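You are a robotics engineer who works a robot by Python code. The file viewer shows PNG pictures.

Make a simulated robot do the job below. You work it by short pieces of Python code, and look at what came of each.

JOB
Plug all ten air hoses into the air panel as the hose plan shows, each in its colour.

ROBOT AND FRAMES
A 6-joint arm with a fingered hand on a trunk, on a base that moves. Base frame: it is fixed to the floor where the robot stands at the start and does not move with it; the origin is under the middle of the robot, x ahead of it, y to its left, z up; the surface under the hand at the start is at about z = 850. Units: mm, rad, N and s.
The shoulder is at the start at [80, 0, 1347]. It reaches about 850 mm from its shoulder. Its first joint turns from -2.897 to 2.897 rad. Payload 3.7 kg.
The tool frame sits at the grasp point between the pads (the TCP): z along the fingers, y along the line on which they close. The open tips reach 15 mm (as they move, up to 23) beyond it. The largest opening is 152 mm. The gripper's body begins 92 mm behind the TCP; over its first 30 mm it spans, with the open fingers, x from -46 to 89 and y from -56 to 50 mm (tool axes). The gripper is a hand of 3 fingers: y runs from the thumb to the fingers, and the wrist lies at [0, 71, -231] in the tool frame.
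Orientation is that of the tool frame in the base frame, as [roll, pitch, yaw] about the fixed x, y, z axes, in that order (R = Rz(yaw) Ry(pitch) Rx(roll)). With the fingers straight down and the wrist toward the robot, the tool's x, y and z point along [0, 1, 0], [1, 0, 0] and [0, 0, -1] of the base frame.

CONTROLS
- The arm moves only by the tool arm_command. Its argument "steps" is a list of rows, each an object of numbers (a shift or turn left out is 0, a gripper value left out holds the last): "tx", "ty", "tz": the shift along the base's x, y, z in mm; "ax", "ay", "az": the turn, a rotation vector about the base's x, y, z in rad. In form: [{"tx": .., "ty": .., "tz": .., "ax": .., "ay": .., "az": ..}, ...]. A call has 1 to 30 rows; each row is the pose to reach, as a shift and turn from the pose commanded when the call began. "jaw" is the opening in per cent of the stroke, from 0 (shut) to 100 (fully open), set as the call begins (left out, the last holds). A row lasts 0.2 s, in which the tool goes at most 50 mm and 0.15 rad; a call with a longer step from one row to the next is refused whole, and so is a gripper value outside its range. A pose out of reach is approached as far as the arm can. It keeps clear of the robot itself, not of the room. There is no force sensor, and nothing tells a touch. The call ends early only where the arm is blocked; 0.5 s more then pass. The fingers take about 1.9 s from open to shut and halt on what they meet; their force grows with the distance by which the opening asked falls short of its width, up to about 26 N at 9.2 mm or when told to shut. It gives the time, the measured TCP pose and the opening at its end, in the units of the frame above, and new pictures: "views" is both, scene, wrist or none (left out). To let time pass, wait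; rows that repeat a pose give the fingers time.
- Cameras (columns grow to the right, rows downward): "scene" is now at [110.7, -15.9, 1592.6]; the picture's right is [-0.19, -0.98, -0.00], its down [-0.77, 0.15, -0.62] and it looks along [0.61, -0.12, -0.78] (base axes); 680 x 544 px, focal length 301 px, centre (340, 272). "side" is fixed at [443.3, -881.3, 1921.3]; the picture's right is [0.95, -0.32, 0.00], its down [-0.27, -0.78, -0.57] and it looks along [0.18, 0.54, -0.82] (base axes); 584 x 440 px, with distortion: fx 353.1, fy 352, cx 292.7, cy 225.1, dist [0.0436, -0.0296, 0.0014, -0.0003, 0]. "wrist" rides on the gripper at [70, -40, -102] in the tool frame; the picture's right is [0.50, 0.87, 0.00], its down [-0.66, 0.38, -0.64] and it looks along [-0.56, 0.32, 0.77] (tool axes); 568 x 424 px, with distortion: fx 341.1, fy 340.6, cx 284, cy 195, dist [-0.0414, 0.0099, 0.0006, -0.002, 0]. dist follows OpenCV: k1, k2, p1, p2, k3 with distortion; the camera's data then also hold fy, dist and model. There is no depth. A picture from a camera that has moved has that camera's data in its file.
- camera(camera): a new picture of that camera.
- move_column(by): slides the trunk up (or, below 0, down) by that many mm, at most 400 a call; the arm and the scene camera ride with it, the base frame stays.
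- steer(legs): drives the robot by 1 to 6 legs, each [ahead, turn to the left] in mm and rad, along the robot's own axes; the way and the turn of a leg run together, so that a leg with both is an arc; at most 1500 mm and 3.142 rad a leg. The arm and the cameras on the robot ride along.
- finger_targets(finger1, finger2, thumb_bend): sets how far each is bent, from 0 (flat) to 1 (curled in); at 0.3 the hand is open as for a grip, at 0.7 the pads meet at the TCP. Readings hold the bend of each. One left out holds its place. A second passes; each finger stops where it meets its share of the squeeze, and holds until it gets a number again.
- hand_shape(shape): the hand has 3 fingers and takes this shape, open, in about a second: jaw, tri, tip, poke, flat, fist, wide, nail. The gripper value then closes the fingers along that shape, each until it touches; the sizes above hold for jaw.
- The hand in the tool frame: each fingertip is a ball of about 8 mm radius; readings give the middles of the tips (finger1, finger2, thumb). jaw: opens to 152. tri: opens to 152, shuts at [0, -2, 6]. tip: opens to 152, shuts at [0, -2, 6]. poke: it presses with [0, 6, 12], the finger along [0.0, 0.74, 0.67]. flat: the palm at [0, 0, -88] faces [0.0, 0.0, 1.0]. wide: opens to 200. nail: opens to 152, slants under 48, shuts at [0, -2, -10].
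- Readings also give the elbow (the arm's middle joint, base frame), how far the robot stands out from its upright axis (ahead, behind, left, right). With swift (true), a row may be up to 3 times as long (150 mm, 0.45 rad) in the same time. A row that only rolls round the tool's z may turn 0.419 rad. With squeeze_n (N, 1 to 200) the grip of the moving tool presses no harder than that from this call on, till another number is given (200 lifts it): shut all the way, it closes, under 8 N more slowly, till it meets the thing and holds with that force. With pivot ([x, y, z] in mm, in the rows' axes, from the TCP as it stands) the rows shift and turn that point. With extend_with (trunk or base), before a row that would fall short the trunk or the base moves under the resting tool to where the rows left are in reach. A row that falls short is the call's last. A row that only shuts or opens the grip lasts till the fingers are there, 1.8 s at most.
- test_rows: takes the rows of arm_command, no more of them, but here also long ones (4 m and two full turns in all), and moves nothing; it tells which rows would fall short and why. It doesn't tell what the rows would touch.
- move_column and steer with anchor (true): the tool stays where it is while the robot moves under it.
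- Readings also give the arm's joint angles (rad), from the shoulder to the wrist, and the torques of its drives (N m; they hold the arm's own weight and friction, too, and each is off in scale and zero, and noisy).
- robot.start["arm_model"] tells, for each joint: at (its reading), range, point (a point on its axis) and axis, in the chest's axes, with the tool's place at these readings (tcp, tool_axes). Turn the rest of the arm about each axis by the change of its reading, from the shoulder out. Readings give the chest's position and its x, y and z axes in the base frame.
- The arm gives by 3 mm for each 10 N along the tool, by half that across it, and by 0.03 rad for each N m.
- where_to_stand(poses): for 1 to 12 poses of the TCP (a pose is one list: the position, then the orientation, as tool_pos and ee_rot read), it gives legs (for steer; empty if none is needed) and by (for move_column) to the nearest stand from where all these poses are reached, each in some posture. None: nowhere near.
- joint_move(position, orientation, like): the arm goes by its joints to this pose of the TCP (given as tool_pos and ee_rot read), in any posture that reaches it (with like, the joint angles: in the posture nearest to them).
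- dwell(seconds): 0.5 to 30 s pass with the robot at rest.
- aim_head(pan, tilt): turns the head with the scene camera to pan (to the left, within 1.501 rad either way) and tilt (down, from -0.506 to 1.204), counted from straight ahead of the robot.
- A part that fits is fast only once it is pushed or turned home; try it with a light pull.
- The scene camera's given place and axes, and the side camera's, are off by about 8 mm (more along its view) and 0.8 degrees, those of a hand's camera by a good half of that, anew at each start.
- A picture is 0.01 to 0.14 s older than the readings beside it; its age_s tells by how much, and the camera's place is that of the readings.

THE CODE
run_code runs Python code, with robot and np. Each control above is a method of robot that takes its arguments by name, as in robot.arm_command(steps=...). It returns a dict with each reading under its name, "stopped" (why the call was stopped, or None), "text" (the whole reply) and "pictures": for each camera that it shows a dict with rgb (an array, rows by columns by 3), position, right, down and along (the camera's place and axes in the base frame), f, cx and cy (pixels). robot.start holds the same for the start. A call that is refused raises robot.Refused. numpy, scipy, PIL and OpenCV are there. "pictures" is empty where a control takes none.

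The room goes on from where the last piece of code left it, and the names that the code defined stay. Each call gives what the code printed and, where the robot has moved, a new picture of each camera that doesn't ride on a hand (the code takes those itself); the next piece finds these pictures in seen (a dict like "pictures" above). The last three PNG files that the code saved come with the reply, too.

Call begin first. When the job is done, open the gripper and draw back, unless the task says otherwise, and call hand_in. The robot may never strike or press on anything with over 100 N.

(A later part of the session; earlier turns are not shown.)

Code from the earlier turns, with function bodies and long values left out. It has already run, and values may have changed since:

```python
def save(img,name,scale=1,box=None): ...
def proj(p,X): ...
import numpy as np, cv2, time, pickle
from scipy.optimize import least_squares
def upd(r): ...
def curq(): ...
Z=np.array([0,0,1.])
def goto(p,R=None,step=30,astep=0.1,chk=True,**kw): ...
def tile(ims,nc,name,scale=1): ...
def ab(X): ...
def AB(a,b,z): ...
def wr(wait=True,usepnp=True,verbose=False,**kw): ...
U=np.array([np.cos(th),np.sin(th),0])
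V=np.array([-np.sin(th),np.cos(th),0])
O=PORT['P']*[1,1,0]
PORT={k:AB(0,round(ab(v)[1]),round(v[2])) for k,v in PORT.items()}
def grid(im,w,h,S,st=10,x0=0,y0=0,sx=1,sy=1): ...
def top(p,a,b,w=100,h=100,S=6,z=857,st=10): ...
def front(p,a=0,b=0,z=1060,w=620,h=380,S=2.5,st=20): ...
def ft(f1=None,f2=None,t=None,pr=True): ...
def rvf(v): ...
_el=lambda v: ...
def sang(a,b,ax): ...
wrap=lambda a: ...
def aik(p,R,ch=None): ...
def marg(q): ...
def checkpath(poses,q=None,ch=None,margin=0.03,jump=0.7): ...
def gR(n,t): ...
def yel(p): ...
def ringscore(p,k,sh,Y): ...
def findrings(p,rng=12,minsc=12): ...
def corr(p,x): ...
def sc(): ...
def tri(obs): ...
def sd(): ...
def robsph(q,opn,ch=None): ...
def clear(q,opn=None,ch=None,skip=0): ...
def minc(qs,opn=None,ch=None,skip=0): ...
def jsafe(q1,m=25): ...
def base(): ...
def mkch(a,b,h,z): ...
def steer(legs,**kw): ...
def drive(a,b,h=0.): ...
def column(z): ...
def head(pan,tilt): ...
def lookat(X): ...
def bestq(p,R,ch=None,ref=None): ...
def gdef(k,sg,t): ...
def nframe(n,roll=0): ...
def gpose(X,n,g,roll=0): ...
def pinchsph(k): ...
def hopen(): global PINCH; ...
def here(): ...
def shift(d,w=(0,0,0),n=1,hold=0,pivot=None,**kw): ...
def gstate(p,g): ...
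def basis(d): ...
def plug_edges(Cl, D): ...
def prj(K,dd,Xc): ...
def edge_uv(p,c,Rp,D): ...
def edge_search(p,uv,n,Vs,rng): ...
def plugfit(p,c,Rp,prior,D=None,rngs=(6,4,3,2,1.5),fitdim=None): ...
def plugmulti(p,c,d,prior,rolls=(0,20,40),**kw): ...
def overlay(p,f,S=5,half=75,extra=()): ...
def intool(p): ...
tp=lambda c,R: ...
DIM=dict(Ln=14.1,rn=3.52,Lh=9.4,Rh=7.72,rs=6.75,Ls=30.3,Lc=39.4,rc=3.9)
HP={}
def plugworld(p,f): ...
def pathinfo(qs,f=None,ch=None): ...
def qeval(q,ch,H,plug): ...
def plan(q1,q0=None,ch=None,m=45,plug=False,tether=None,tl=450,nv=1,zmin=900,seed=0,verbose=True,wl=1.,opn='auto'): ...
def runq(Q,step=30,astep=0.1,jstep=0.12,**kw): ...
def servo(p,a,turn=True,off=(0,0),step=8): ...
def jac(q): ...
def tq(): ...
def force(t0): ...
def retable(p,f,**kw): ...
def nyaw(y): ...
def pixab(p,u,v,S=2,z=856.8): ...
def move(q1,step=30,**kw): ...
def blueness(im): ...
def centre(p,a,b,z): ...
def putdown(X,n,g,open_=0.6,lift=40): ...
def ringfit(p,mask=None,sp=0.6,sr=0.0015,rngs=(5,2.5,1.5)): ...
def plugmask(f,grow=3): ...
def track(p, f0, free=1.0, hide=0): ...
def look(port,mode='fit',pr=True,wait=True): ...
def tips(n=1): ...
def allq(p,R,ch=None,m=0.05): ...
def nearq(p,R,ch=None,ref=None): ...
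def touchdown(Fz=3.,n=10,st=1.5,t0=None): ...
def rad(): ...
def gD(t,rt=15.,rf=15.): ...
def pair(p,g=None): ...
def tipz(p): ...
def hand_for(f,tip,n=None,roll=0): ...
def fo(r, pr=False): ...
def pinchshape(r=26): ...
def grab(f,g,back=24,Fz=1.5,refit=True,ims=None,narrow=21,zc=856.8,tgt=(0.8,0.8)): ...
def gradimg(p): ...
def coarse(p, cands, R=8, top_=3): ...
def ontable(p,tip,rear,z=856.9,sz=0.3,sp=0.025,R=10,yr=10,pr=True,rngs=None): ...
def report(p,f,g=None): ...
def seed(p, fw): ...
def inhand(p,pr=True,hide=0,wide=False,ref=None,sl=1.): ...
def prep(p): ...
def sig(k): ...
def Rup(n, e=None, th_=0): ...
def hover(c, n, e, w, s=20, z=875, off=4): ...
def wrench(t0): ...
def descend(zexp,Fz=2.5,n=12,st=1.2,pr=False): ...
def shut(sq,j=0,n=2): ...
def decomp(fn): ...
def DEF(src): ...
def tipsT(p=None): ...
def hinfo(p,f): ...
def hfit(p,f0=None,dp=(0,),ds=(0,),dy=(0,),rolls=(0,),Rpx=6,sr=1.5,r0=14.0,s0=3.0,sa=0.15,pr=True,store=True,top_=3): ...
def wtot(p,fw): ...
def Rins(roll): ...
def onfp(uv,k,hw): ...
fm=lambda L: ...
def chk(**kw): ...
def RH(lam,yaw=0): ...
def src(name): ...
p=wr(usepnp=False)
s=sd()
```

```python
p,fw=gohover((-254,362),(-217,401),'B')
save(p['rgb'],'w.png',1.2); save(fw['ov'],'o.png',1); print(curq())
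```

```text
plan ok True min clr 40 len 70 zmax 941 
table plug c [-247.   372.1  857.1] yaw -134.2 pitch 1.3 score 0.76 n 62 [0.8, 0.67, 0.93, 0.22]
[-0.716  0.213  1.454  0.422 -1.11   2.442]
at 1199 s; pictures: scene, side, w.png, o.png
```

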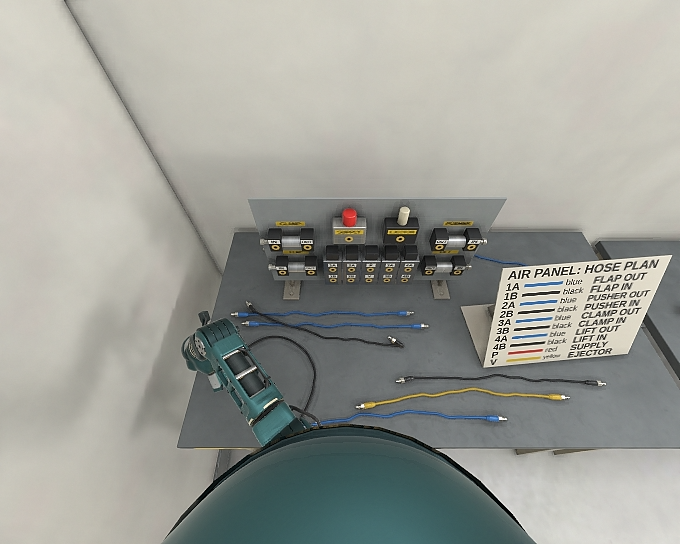

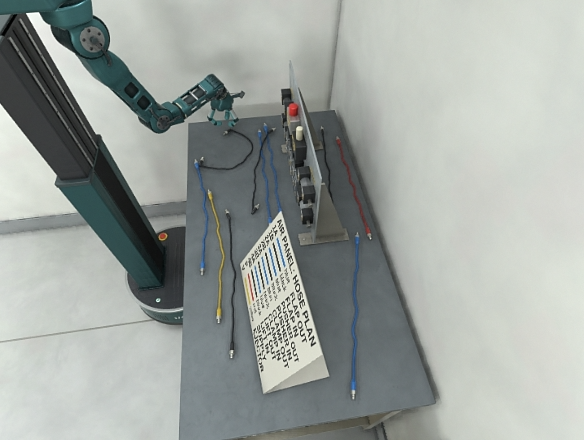

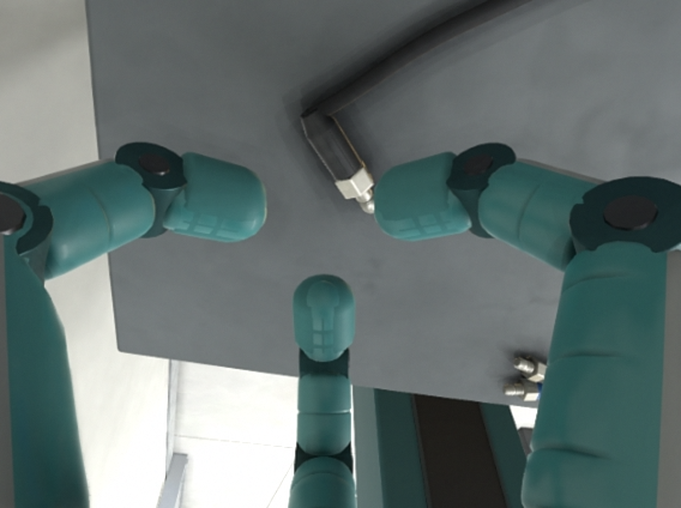

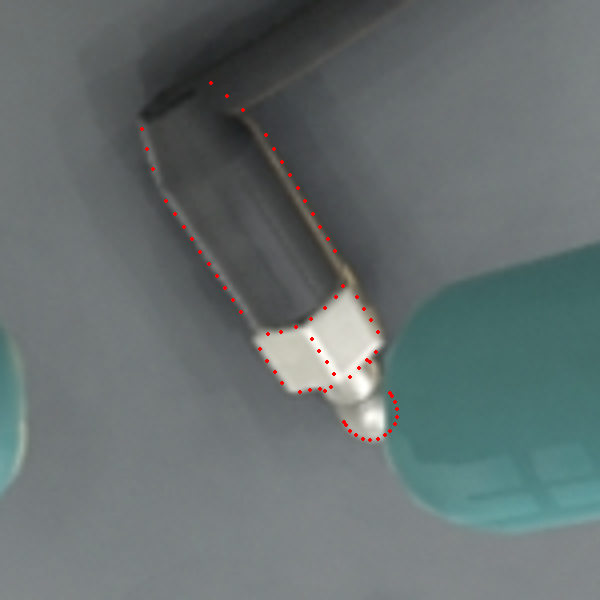

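```python
e,w=GRIPS['B']
p,f=npick(fw,s=23.5,e=e,w=w,sq=(5,12,22))
save(p['rgb'],'w.png',1.5); save(f['ov'],'o.png',1)
```

```text
touch at cmd z 846.1 [ 1.1  1.8 -6.1]
tcp z 848.2
opening 18.7 [[15.1, 9.1, -9.3], [-14.5, 8.3, -11.7], [-0.9, -17.3, -11.9]]
opening 14.2 [[15.3, 8.4, -10.5], [-10.5, 5.9, -12.3], [0.4, -14.4, -12.5]]
opening 10.9 [[15.3, 8.8, -9.9], [-8.5, 5.2, -11.3], [0.1, -11.6, -12.0]]
hand: pivot 0.7 side 6.2 s 22.5 out -1.7 offw 5.9 | tips s [20.9 14.6 32.1] r [ 9.4 14.4 12.5] score 0.64 n 47 [0.75, 0.6, 0.74, 0.03]
at 1210 s; pictures: scene, side, w.png, o.png
```

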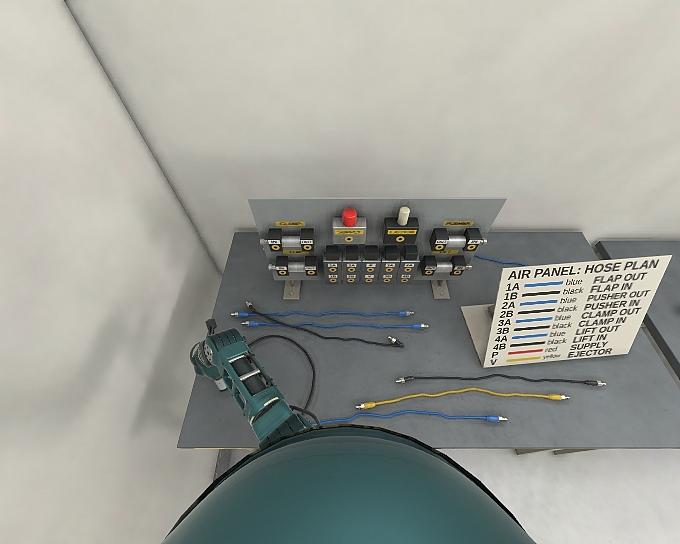

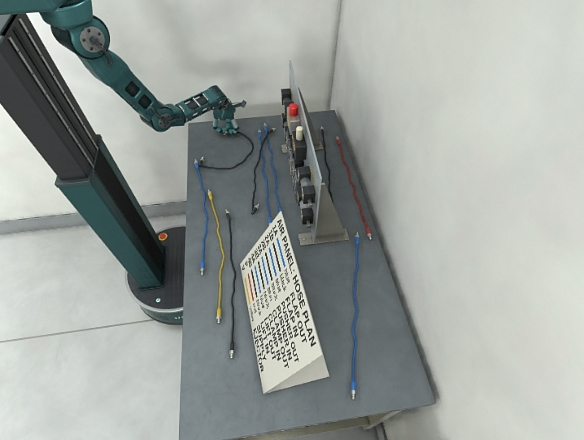

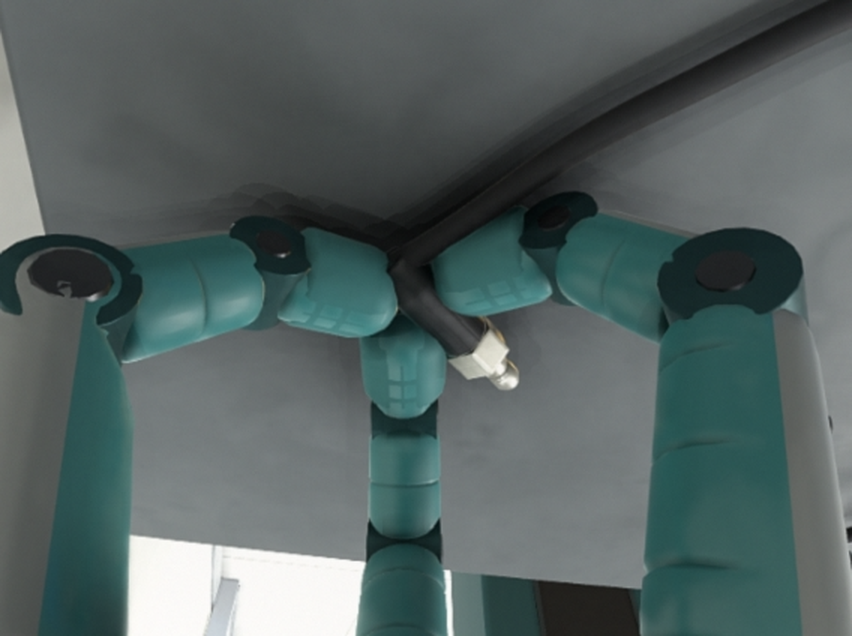

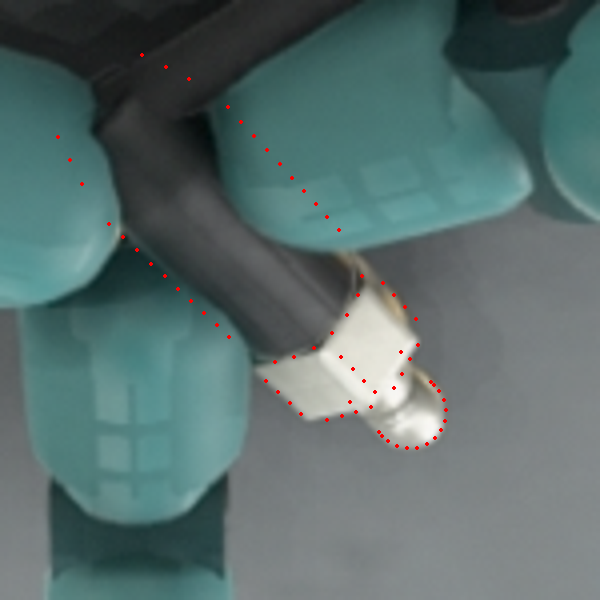

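```python
shift((0,0,50),n=4)
poses=[(AB(-190,340,935),RL(140,20)),(AB(-140,290,945),RL(175,35)),(AB(-80,245,950),RH(40))]
ok,qs=via(poses,go=False); print(ok)
via(poses)
ims=[wr(usepnp=False)['rgb'][100:320,150:400]]
shut(16,n=3); ft(t=0.42)
p=wr(usepnp=False); ims.append(p['rgb'][100:320,150:400])
f=hfit2(p,dp=(-24,-16,-8,0,8),dy=(-24,-16,-8,0,8,16,24),ds=(-4,-2,0,2,4),rolls=(0,20,40),Rpx=10,sr=0.7,top_=5)
tile(ims,2,'w.png',2.5); save(f['ov'],'o.png',1)
```

```text
True
opening 8.0 [[16.2, 9.0, -7.8], [-7.3, 3.6, -12.1], [0.5, -9.2, -11.6]]
{'thumb_bend': 0.42} bend [0.71, 0.75, 0.38] tips [[14.9, 8.7, -7.5], [-8.5, 5.0, -10.8], [-0.1, -48.4, 1.6]] open 46.0
hand: pivot 0.4 side -13.8 s 21.9 out 3.0 offx -0.7 | tips s [22.8 21.1 78.5] r [12.6 12.  18.6] score 0.67 n 51 [0.83, 0.69, 0.58, 0.3]
at 1219 s; pictures: scene, side, w.png, o.png
```

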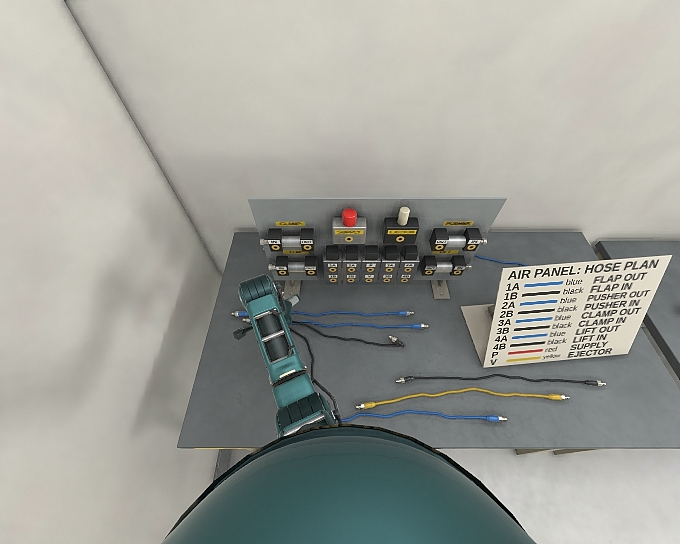

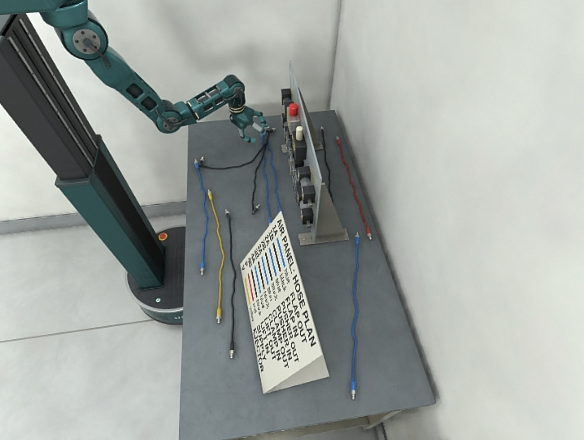

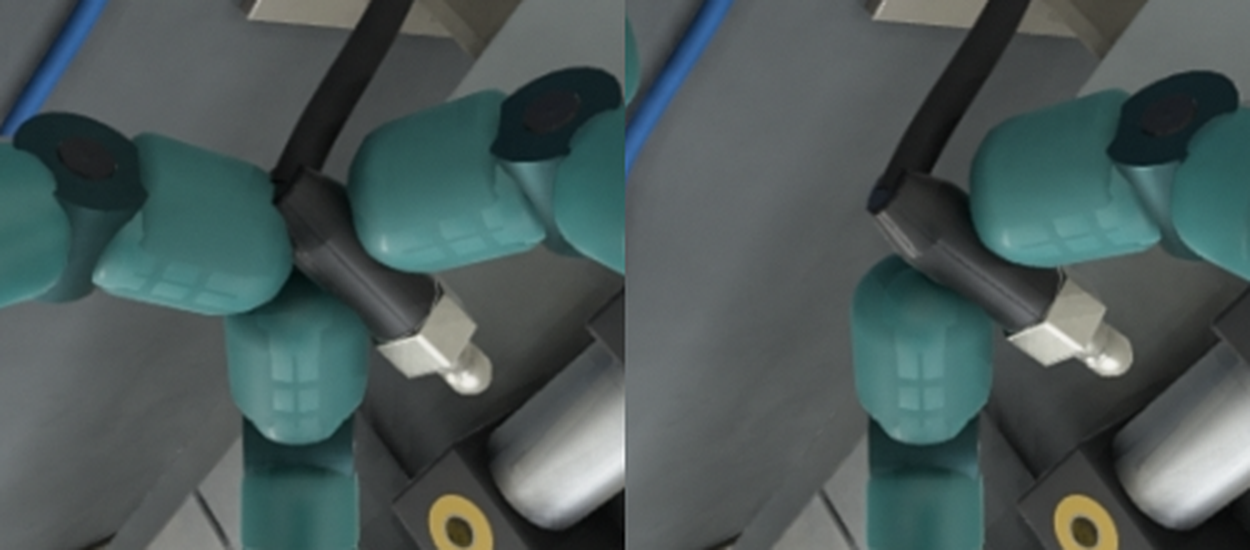

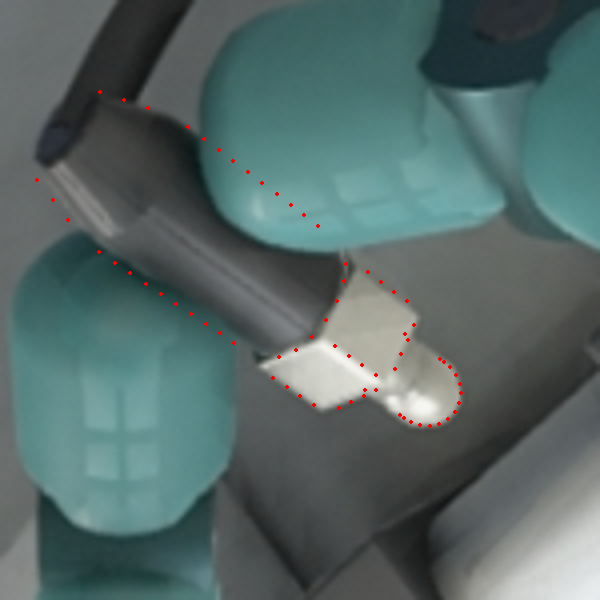

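```python
DEF('''
def pframe(f,T=None):
    T=tipsT() if T is None else T
    X=T[0]-T[1]; f['gapw']=np.linalg.norm(X); X=X/f['gapw']; Y=YY-(YY@X)*X; Y/=np.linalg.norm(Y); Zp=np.cross(X,Y)
    f['F']=np.c_[X,Y,Zp]; m=T[:2].mean(0); d=f['d']; g=f['c']+((m-f['c'])@d)*d; f['G']=(m+g)/2; f['m']=m
    f['phi']=np.degrees(np.arctan2(d@Zp,d@Y)); f['sd']=np.degrees(np.arcsin(d@X)); f['s']=(f['c']-m)@d
    f['o']=(g-m)@np.cross(X,d); f['ox']=(g-m)@X
    return f
def pinfo(f): print('pinch: phi %.1f side %.1f s %.1f out %.1f ox %.1f gap %.1f'%(f['phi'],f['sd'],f['s'],f['o'],f['ox'],f['gapw']),('score %.2f'%f['score'] if 'score' in f else ''))
def repiv(f,phi):
    Rr=rv(f['F'][:,0]*np.radians(phi-f['phi'])); g=dict(f); g.pop('score',None)
    g.update(c=f['G']+Rr@(f['c']-f['G']),R=Rr@f['R'],d=Rr@f['d'],phi=phi); return g
def Rpin(f,lam,yaw=0): return RH(lam,yaw)@f['F'].T
def hookp(f,lam,phi,bh,zh,aT=4.5,dz=0):
    g=repiv(f,phi); R=Rpin(f,lam,-f['sd']*0.5)
    pit=np.radians(lam-phi); zT=zh-3.5/max(np.cos(min(pit,0)),0.5)+aT*np.tan(min(pit,0))+dz
    return AB(aT,bh,zT)-R@tipT(g),R
def pfit(p,f0,wide=0,pr=True,**kw):
    if wide==2: k=dict(dp=(-24,-16,-8,0,8,16),dy=(-24,-16,-8,0,8,16,24),ds=(-4,-2,0,2,4),rolls=(0,20,40),Rpx=10,top_=5)
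    elif wide==1: k=dict(dp=(-8,-4,0,4,8),dy=(-6,0,6),ds=(-2,0,2),rolls=(0,20,40),Rpx=8)
    else: k={}
    k.update(kw); f=hfit2(p,f0,sr=0.7,pr=False,**k); pframe(f,tipsT(p))
    if pr: pinfo(f)
    return f
''')
f0=pframe(HP['f']); pinfo(f0)
P,R=hookp(f0,40,f0['phi'],245,978.5,dz=-7); print('handa',handa(P,R))
goto(P-25*U,R,step=15); goto(P,R,step=6)
t0=tq(); ims=[]; f=f0
goto(*hookp(f0,40,f0['phi'],245,978.5),step=3)
for lam,ph in ((40,10),(42,20),(44,30),(46,40),(48,48)):
    via([hookp(f0,lam,ph,245,978.5)],step=3)
    p=wr(usepnp=False); print(lam,ph,tipsT()[:2].ravel(),'F',np.round(force(t0),1))
    ims.append(overlay(intool(p),repiv(f0,ph),3,75))
    if ph<=30: f=pfit(p,repiv(f0,ph),1)
tile(ims,3,'w.png',1)
```

```text
pinch: phi 2.1 side -4.1 s 21.9 out 3.0 ox -0.3 gap 23.9 score 0.67
handa -0.9585193628423738
40 10 [ 14.8   9.2  -7.   -8.5   5.  -10.8] F [1.5 0.3 0.6]
pinch: phi 14.1 side -1.8 s 21.6 out 2.1 ox 0.0 gap 24.0 score 0.72
42 20 [ 14.8   9.2  -7.   -8.5   5.  -10.8] F [ 1.7  0.8 -0.8]
pinch: phi 21.7 side -0.6 s 22.1 out 2.9 ox -0.4 gap 24.0 score 0.76
44 30 [ 14.8   9.2  -7.   -8.5   5.  -10.8] F [ 2.1  0.5 -0.9]
pinch: phi 32.9 side 0.3 s 21.6 out 1.8 ox 0.0 gap 24.0 score 0.38
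46 40 [ 14.8   9.2  -7.   -8.5   5.  -10.8] F [ 2.5  0.5 -0.7]
48 48 [ 14.8   9.2  -7.   -8.5   5.  -10.8] F [ 2.   0.6 -0.9]
at 1230 s; pictures: scene, side, w.png
```

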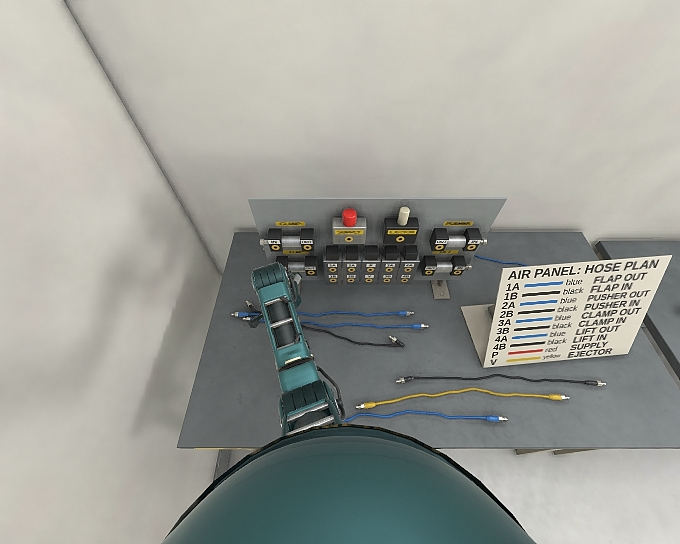

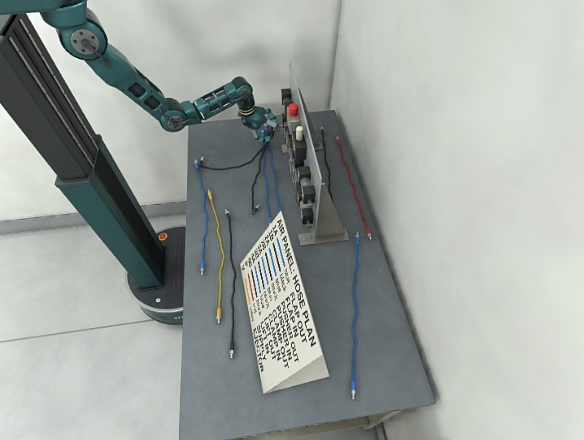

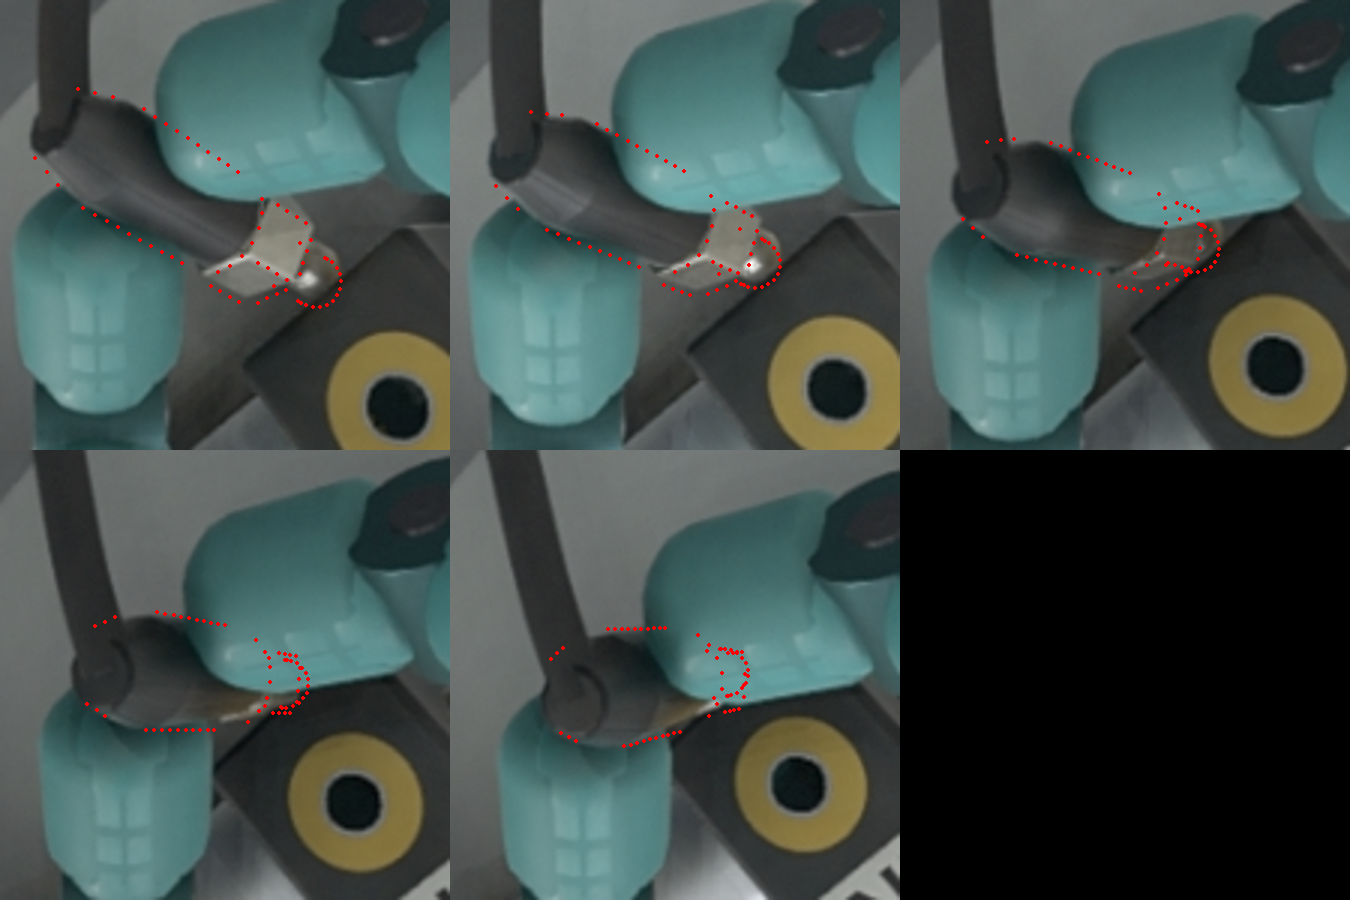

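```python
DEF('''
def pmake(phi,sd,s,o,ox=0,T=None,roll=0):
    T=tipsT() if T is None else T
    X=T[0]-T[1]; X=X/np.linalg.norm(X); Y=YY-(YY@X)*X; Y/=np.linalg.norm(Y); Zp=np.cross(X,Y)
    ph=np.radians(phi); sg=np.radians(sd); d=np.cos(sg)*(np.cos(ph)*Y+np.sin(ph)*Zp)+np.sin(sg)*X
    ov=np.cross(X,d); ov/=np.linalg.norm(ov); xv=np.cross(d,ov)
    c=T[:2].mean(0)+o*ov+ox*xv+s*d
    return pframe(dict(c=c,d=d,R=np.c_[ov,xv,d]@rv(np.array([0,0,roll]))),T)
''')
p=wr(usepnp=False); g=pmake(50,0.3,21.8,2.4); pinfo(g)
ringfit(p,plugmask(g)); print(p.get('nr'),p.get('dx'),p.get('rres'))
for ph in (46,48,50,52):
    g=pmake(ph,0.3,21.8,2.4); print(ph,ab(p['tp']+p['tR']@tipT(g)).round(2),(ab(p['tR']@g['d']+O)-ab(O)).round(3))
decomp(overlay); decomp(intool); decomp(ringfit)
```

```text
pinch: phi 50.0 side 0.3 s 21.8 out 2.4 ox -0.0 gap 24.0 
213 [ 0.157  0.592 -0.524 -0.    -0.001  0.002] 0.3133932992811835
46 [  2.55 247.99 976.57] [0.999 0.009 0.041]
48 [  2.49 247.96 975.44] [1.    0.008 0.006]
50 [  2.4  247.94 974.31] [ 1.     0.008 -0.029]
52 [  2.26 247.92 973.18] [ 0.998  0.007 -0.064]
edge_uv p f 'c' [] f 'R' [] f 'D' [] c4 =>('uv', 'n') =>('Gp', 'Vs') proj p f 'c' [] 8 f 'd' [] * - c2 0 [] =>m int m 0 [] half - c1 int m 1 [] half - c1 =>('y0', 'x0')
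Image .fromarray 255 p 'rgb' [] 255.0 / 0.8 ** * .astype np .uint8 c1 c1 .crop x0 y0 x0 2 half * + y0 2 half * + L4 c1 .resize 2 half * S * 2 half * S * L2 Image .BICUBIC c2 =>I ImageDraw .Draw I c1 =>dr
uv Vs [] 'red' L2 L1 extra e L0 =>e proj p e c2 'lime' L2 =>e + =>pts =>col
pts x0 y0 L2 - 0.5 + S * =>u =>v dr .ellipse u 1.5 - v 1.5 - u 1.5 + v 1.5 + L4 col ('fill',) c2
np .array I c1 ret
=>e
prep p c1 dict p c1 =>('q', 'q') .update CPc CRc None None 0 L2 [] CRc None None 1 L2 [] CRc None None 2 L2 [] ('position', 'right', 'down', 'along') c4 q ret
prep p c1 gaussian_filter p 'rgb' [] .astype np .float32 c1 (0.5, 0.5, 0) c2 =>im Kd p c1 =>K =>dd
im (Ellipsis, 0) [] 0.6 * im (Ellipsis, 1) [] 0.4 * + im (Ellipsis, 2) [] - =>('Y', 'im') np .array L0 (0.3, 0.59, 0.11) np .float32 c2 @ =>Lm
mask ? p 'teal' [] p 'teal' [] mask | =>bad_
np .cos _a2 c1 None None None L2 [] V * np .sin _a2 c1 None None None L2 [] Z * + =>C
PORT k L0 =>k PORT k [] p 'position' [] - p 'along' [] @ np .linalg .norm PORT k [] p 'position' [] - c1 / 0.65 bool(>) ? np .linalg .norm PORT k [] p 'position' [] - c1 330 bool(<) ? k =>ks =>k
ks ? 0 p 'nr' []= p ret
np .vstack ks k L0 =>k PORT k [] RR_ C * + =>k c1 =>X np .vstack ks k L0 =>k PORT k [] RR_ 0.5 + C * + =>k c1 =>Xo np .vstack ks k L0 =>k PORT k [] RR_ C 0.05 np .cross U C c2 * + * + =>k c1 =>Xt
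p 'tp' [] p 'tR' [] =>p0 =>R0 np .zeros 6 c1 =>x
K R0 dd p0 L4 <fn> =>pr
rngs =>rng
pr x X c2 =>uv pr x Xt c2 uv - =>t np .stack t None None 1 L2 [] neg t None None 0 L2 [] L2 1 c2 =>n n np .linalg .norm n 1 ('axis',) c2 None None None L2 [] /= =>n n np .sign pr x Xo c2 uv - n * .sum 1 c1 c1 None None None L2 [] *= =>n
np .arange rng neg 1.5 - rng 1.51 + 0.25 c3 =>ts uv None None None L2 [] ts None None None None L3 [] n None None None L2 [] * + =>Q map_coordinates Y Q (Ellipsis, 1) [] Q (Ellipsis, 0) [] L2 1 'nearest' ('order', 'mode') c4 =>I
map_coordinates bad_ .astype np .float32 c1 Q (Ellipsis, 1) [] Q (Ellipsis, 0) [] L2 0 'constant' 1 ('order', 'mode', 'cval') c5 =>Bd
I None None None -12 L2 [] I None None 12 None L2 [] - =>Gd ts 6 -6 =>t_ Gd .argmax 1 c1 =>j np .arange len j c1 c1 =>ar Gd ar j L2 [] =>gm
I ar j L2 [] I ar j 12 + L2 [] =>lo =>hi I ar None None None L2 [] j None None None L2 [] np .arange 13 c1 + L2 [] =>seg np .clip seg lo None None None L2 [] - hi lo - 1e-06 + None None None L2 [] / 0 1 c3 =>fr
ts j [] fr .sum 1 c1 0.5 - 0.25 * + =>off gm 22 > lo 18 < & Bd ar None None None L2 [] j None None None L2 [] np .arange 13 c1 + L2 [] .max 1 c1 0 == & =>ok uv off None None None L2 [] n * + =>tg
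ok .sum c0 10 bool(<) ? 0 p 'nr' []= p ret
X n ok pr rng sp sr tg L8 <fn> =>f
least_squares f x L0 (1, 1, 1, 0.003, 0.003, 0.003) 10 ('x_scale', 'max_nfev') c4 .x =>x
int ok .sum c0 c1 p 'nr' []= x p 'dx' []= np .median pr x X ok [] c2 tg ok [] - n ok [] * .sum 1 c1 c1 p 'rres' []=
setcam p p0 x None 3 + rv x 3 None c1 R0 @ c3 ret
=>k
=>k =>k =>k
--sub pr ('x', 'X')
rv x 3 None c1 R0 @ =>Rt prj K dd X p0 x None 3 + Rt CPc @ + - Rt CRc @ @ c3 ret
--sub f ('x',)
pr x X ok [] c2 tg ok [] - n ok [] * .sum 1 c1 0.3 rng * / =>e np .r_ np .sign e c1 np .sqrt np .log1p e e * c1 c1 * 0.7 * x None 3 sp / x 3 None sr / L3 [] ret
at 1230 s; pictures: scene, side
```

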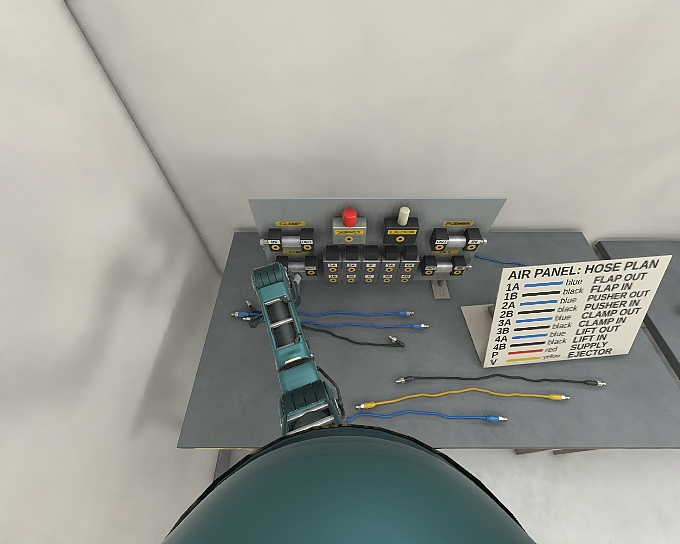

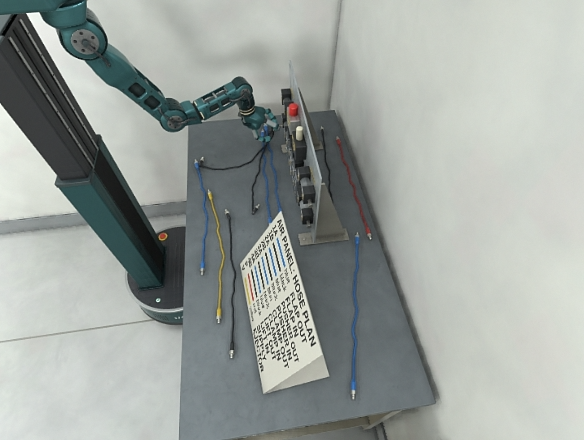

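```python
print(DIM)
DEF('''
def wire(p,f,S=5,half=60,port=None,gam=0.6):
    q=intool(p); m=proj(q,f['c']-12*f['d'])[0]; x0=int(m[0]-half); y0=int(m[1]-half)
    I=Image.fromarray((255*(p['rgb']/255.)**gam).astype(np.uint8)).crop((x0,y0,x0+2*half,y0+2*half)).resize((2*half*S,2*half*S),Image.BICUBIC); dr=ImageDraw.Draw(I)
    def dots(uv,col):
        for u,v in (uv-[x0,y0]+0.5)*S: dr.ellipse((u-1,v-1,u+1,v+1),fill=col)
    an=np.linspace(0,2*np.pi,24,endpoint=False); B=basis(f['d']); C=np.cos(an)[:,None]*B[:,0]+np.sin(an)[:,None]*B[:,1]
    for s_,r_,col in ((39.4,3.7,'red'),(30.3,6.75,'red'),(9.4,6.75,'orange'),(-10.5,3.5,'cyan')): dots(proj(q,f['c']-s_*f['d']+r_*C),col)
    if port:
        C=np.cos(an)[:,None]*V+np.sin(an)[:,None]*Z
        dots(proj(p,PORT[port]+RR_*C),'lime'); dots(proj(p,PORT[port]+4*C),'lime')
    return np.array(I)
''')
g=pmake(48.8,0.3,21.8,2.4); ims=[wire(p,g,port='FI')]
shift(-6*U-0.5*Z,n=2); shift(-8*U,n=2,hold=1)
p=wr(usepnp=False); ringfit(p,plugmask(g)); ims.append(wire(p,g,port='FI'))
print(ab(p['tp']+p['tR']@tipP(g)),p['dx'])
tile(ims,2,'w.png',1)
```

```text
{'Ln': 14.1, 'rn': 3.52, 'Lh': 9.4, 'Rh': 7.72, 'rs': 6.75, 'Ls': 30.3, 'Lc': 39.4, 'rc': 3.9}
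[ -7.573 248.169 974.289] [-0.077  0.257  0.023  0.001 -0.     0.001]
at 1232 s; pictures: scene, side, w.png
```

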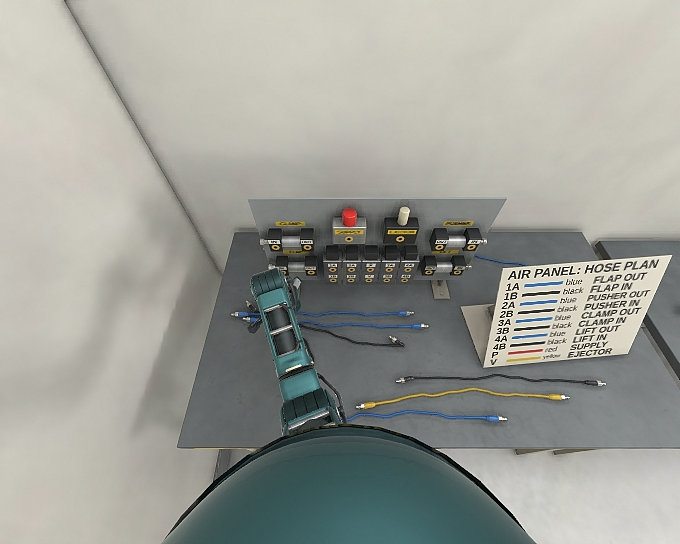

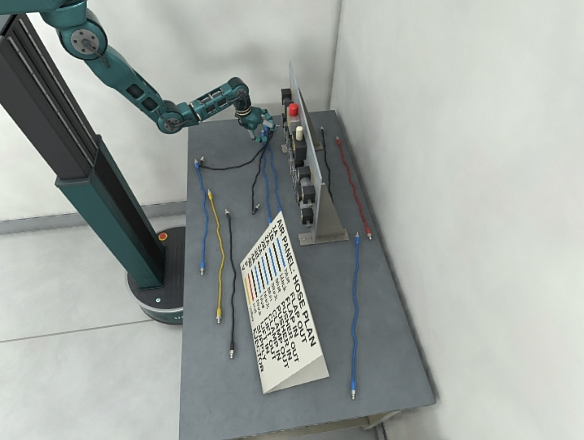

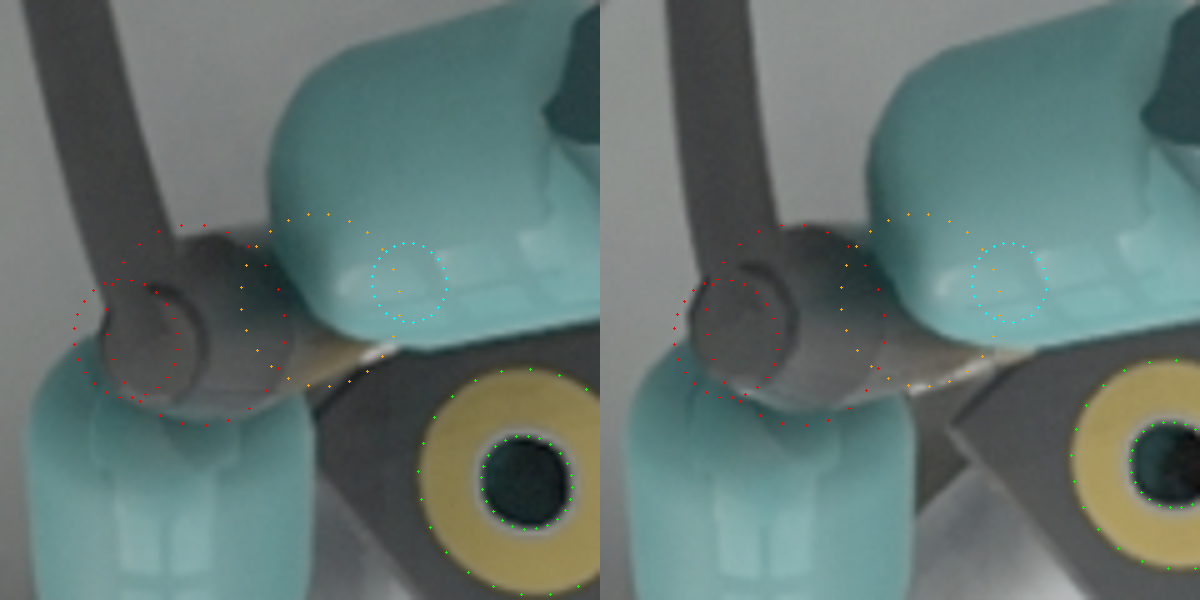

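```python
ims=[wire(wr(usepnp=False),g,S=4)]
for i in range(2):
    upd(robot.dwell(seconds=3)); p=wr(usepnp=False); ims.append(wire(p,g,S=4))
tile(ims,3,'w.png',1); print(tipsT())
```

```text
[[ 14.8   9.2  -7. ]
 [ -7.5   5.8 -12.4]
 [  0.  -52.1   1.6]]
at 1240 s; pictures: scene, side, w.png
```

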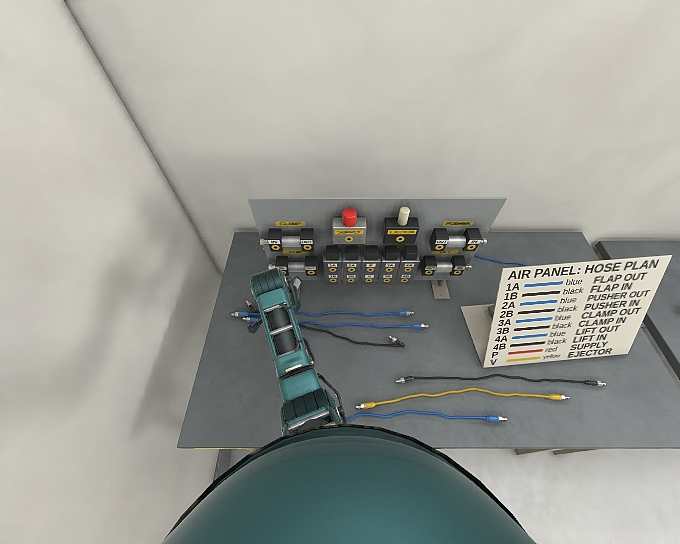

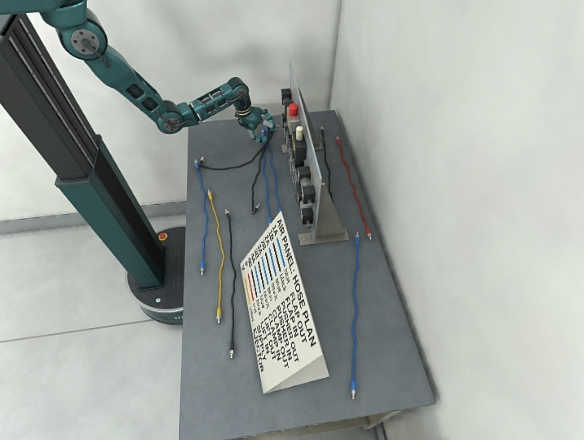

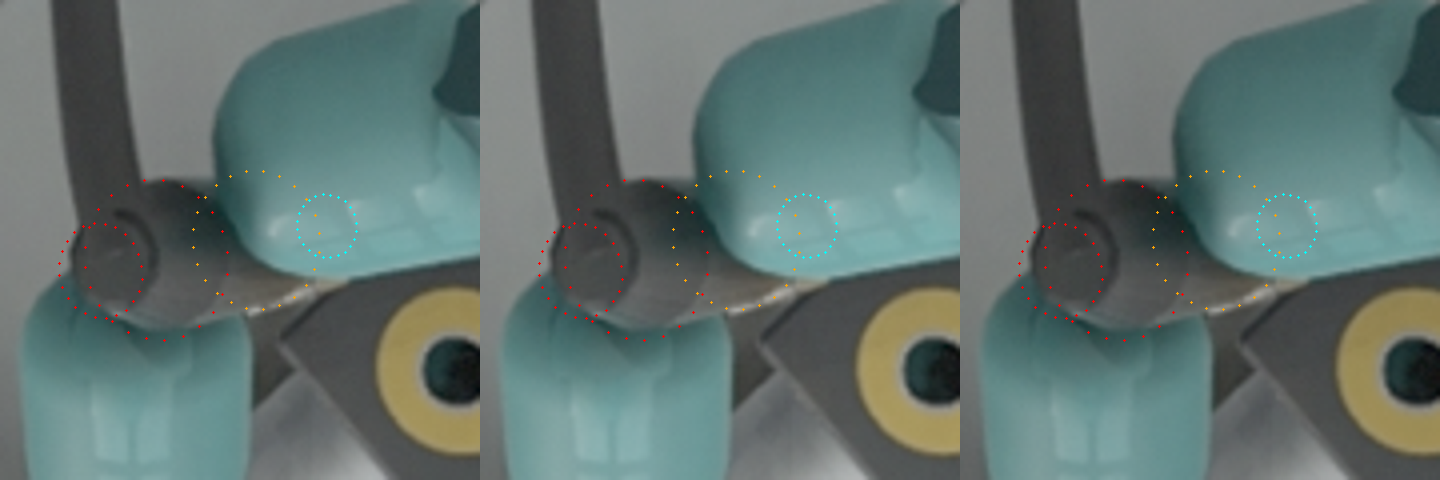

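```python
T0=np.array([[14.8,9.2,-7.],[-8.2,5.2,-11.2],[0,-50,1.6]])
q=intool(p); m=proj(q,g['c']-12*g['d'])[0]; x0=int(m[0]-60); y0=int(m[1]-60)
for nm,px in (('hooked',(153,343)),('free',(145,320))):
    uv=np.array(px)/5-0.5+[x0,y0]
    for s_,o_,ox in ((21.8,2.4,0),(23,2.4,0),(21.8,1.0,0),(21.8,2.4,1.0)):
        def r(x):
            h=pmake(x[0],x[1],s_,o_,ox,T0); return proj(q,h['c']-39.4*h['d'])[0]-uv
        x=least_squares(r,[48,0]).x; h=pmake(x[0],x[1],s_,o_,ox,T0)
        print(nm,(s_,o_,ox),x.round(1),'tip',ab(p['tp']+p['tR']@tipP(h)).round(1))
```

```text
hooked (21.8, 2.4, 0) [53.4 -3.3] tip [ -7.8 245.3 971.8]
hooked (23, 2.4, 0) [52.5 -1.6] tip [ -6.5 246.4 972.2]
hooked (21.8, 1.0, 0) [48.8 -3.1] tip [ -7.5 245.6 976.1]
hooked (21.8, 2.4, 1.0) [53.5 -0. ] tip [ -7.8 248.3 971.6]
free (21.8, 2.4, 0) [48.8 -5. ] tip [ -7.6 244.4 974.7]
free (23, 2.4, 0) [47.4 -3.4] tip [ -6.3 245.3 975.6]
free (21.8, 1.0, 0) [44.  -4.8] tip [ -7.6 244.6 979. ]
free (21.8, 2.4, 1.0) [48.8 -1.8] tip [ -7.4 247.4 974.6]
at 1240 s; pictures: none, as the robot has not moved
```

```python
g=pmake(45.8,-3.2,22,1.6,0.5,T0); HP['f']=g
e=ab(p['tp']+p['tR']@tipP(g))-ab(PORT['FI']); print(e)
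shift(-e[1]*V-e[2]*Z,n=4,hold=2); shift((-3-e[0])*U,n=2,hold=2)
upd(robot.dwell(seconds=0.5)); t0=tq(); ims=[]
for i in range(6):
    p=wr(usepnp=False); ringfit(p,plugmask(g)); e=ab(p['tp']+p['tR']@tipP(g))-ab(PORT['FI'])
    F=force(t0); print(i,e.round(2),'F',(F@U).round(1),(F@V).round(1),F[2].round(1),tipsT()[:2].ravel(),p['nr'])
    ims.append(wire(p,g,S=4,port='FI'))
    if F@U>7 or F@U<-7 or i==5: break
    shift(1.8*U,hold=2)
tile(ims,3,'w.png',1)
```

```text
[ -7.252   1.063 -17.698]
0 [-3.48  1.    0.18] F -0.3 -0.2 0.4 [ 14.8   9.2  -7.   -7.5   5.8 -12.4] 199
1 [-1.59  0.17  0.13] F -0.2 -0.2 0.5 [ 14.8   9.2  -7.   -7.5   5.8 -12.4] 195
2 [-0.33  0.55  0.49] F -0.5 -0.2 0.6 [ 14.8   9.2  -7.   -7.5   5.8 -12.4] 199
3 [1.42 0.28 0.6 ] F 1.8 0.2 0.1 [ 14.9   9.   -7.8  -7.9   3.1 -11.9] 202
4 [1.91 0.36 0.75] F 3.7 0.9 0.4 [ 14.9   9.   -7.8  -7.9   3.1 -11.9] 198
5 [2.81 0.54 0.94] F 6.6 1.5 0.1 [ 14.9   9.   -7.8  -7.2   3.9 -12.7] 200
at 1249 s; pictures: scene, side, w.png
```

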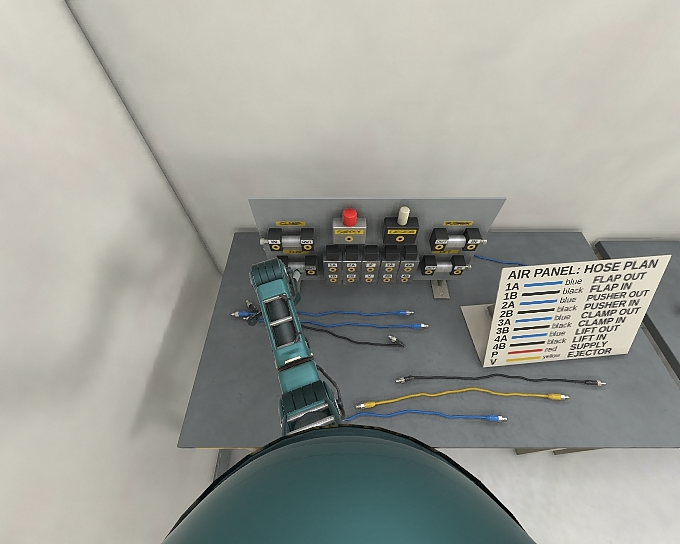

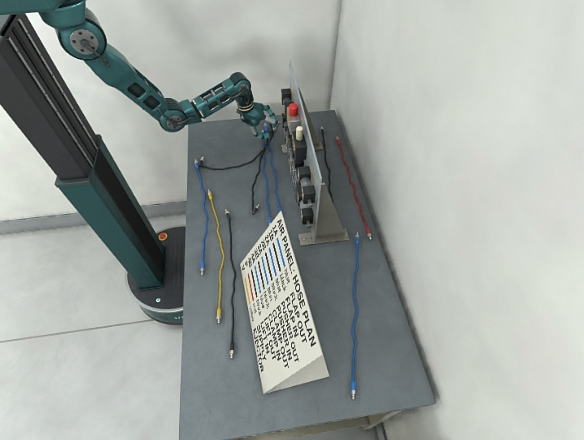

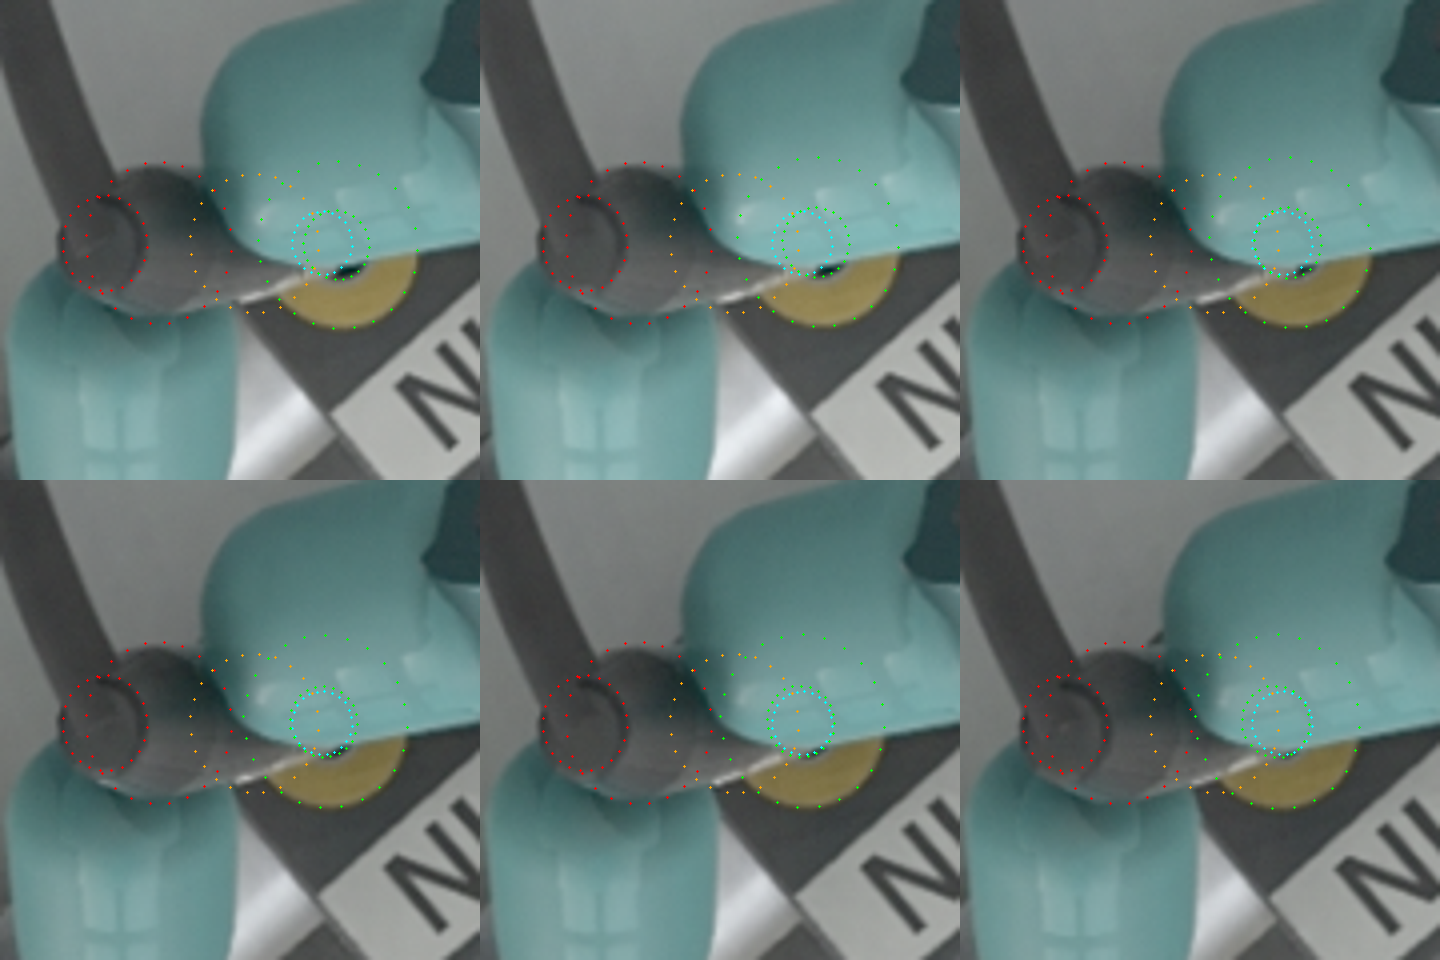

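```python
ims=[]
for i in range(6):
    shift(1.5*U,hold=2)
    p=wr(usepnp=False); ringfit(p,plugmask(g)); e=ab(p['tp']+p['tR']@tipP(g))-ab(PORT['FI'])
    F=force(t0); print(i,e.round(2),'F',(F@U).round(1),(F@V).round(1),F[2].round(1),tipsT()[:2].ravel(),p['nr'])
    ims.append(wire(p,g,S=4,port='FI'))
    if F@U>13: break
tile(ims,3,'w.png',1)
s=sc(); save(s['rgb'],'s.png',8,(245,235,335,300))
```

```text
0 [2.99 0.78 0.47] F 8.2 1.9 -0.4 [ 16.3   9.1  -8.2  -7.2   3.9 -12.7] 199
1 [7.9  0.53 1.25] F 2.0 -0.2 0.3 [ 16.2   8.7  -7.5  -5.4   3.5 -13.6] 190
2 [8.42 0.6  1.37] F 3.1 0.1 0.4 [ 16.2   8.7  -7.5  -5.5   4.  -14.6] 188
3 [9.01 0.82 1.4 ] F 4.7 0.4 0.1 [ 16.2   8.7  -7.5  -5.5   4.  -14.6] 190
4 [9.52 1.24 0.51] F 6.0 0.5 -0.0 [ 16.2   8.7  -7.5  -3.9   3.1 -15.2] 185
5 [10.71  1.42  0.09] F 6.9 0.6 0.5 [ 16.2   8.7  -7.5  -4.4   1.8 -15.1] 193
at 1257 s; pictures: scene, side, w.png, s.png
```

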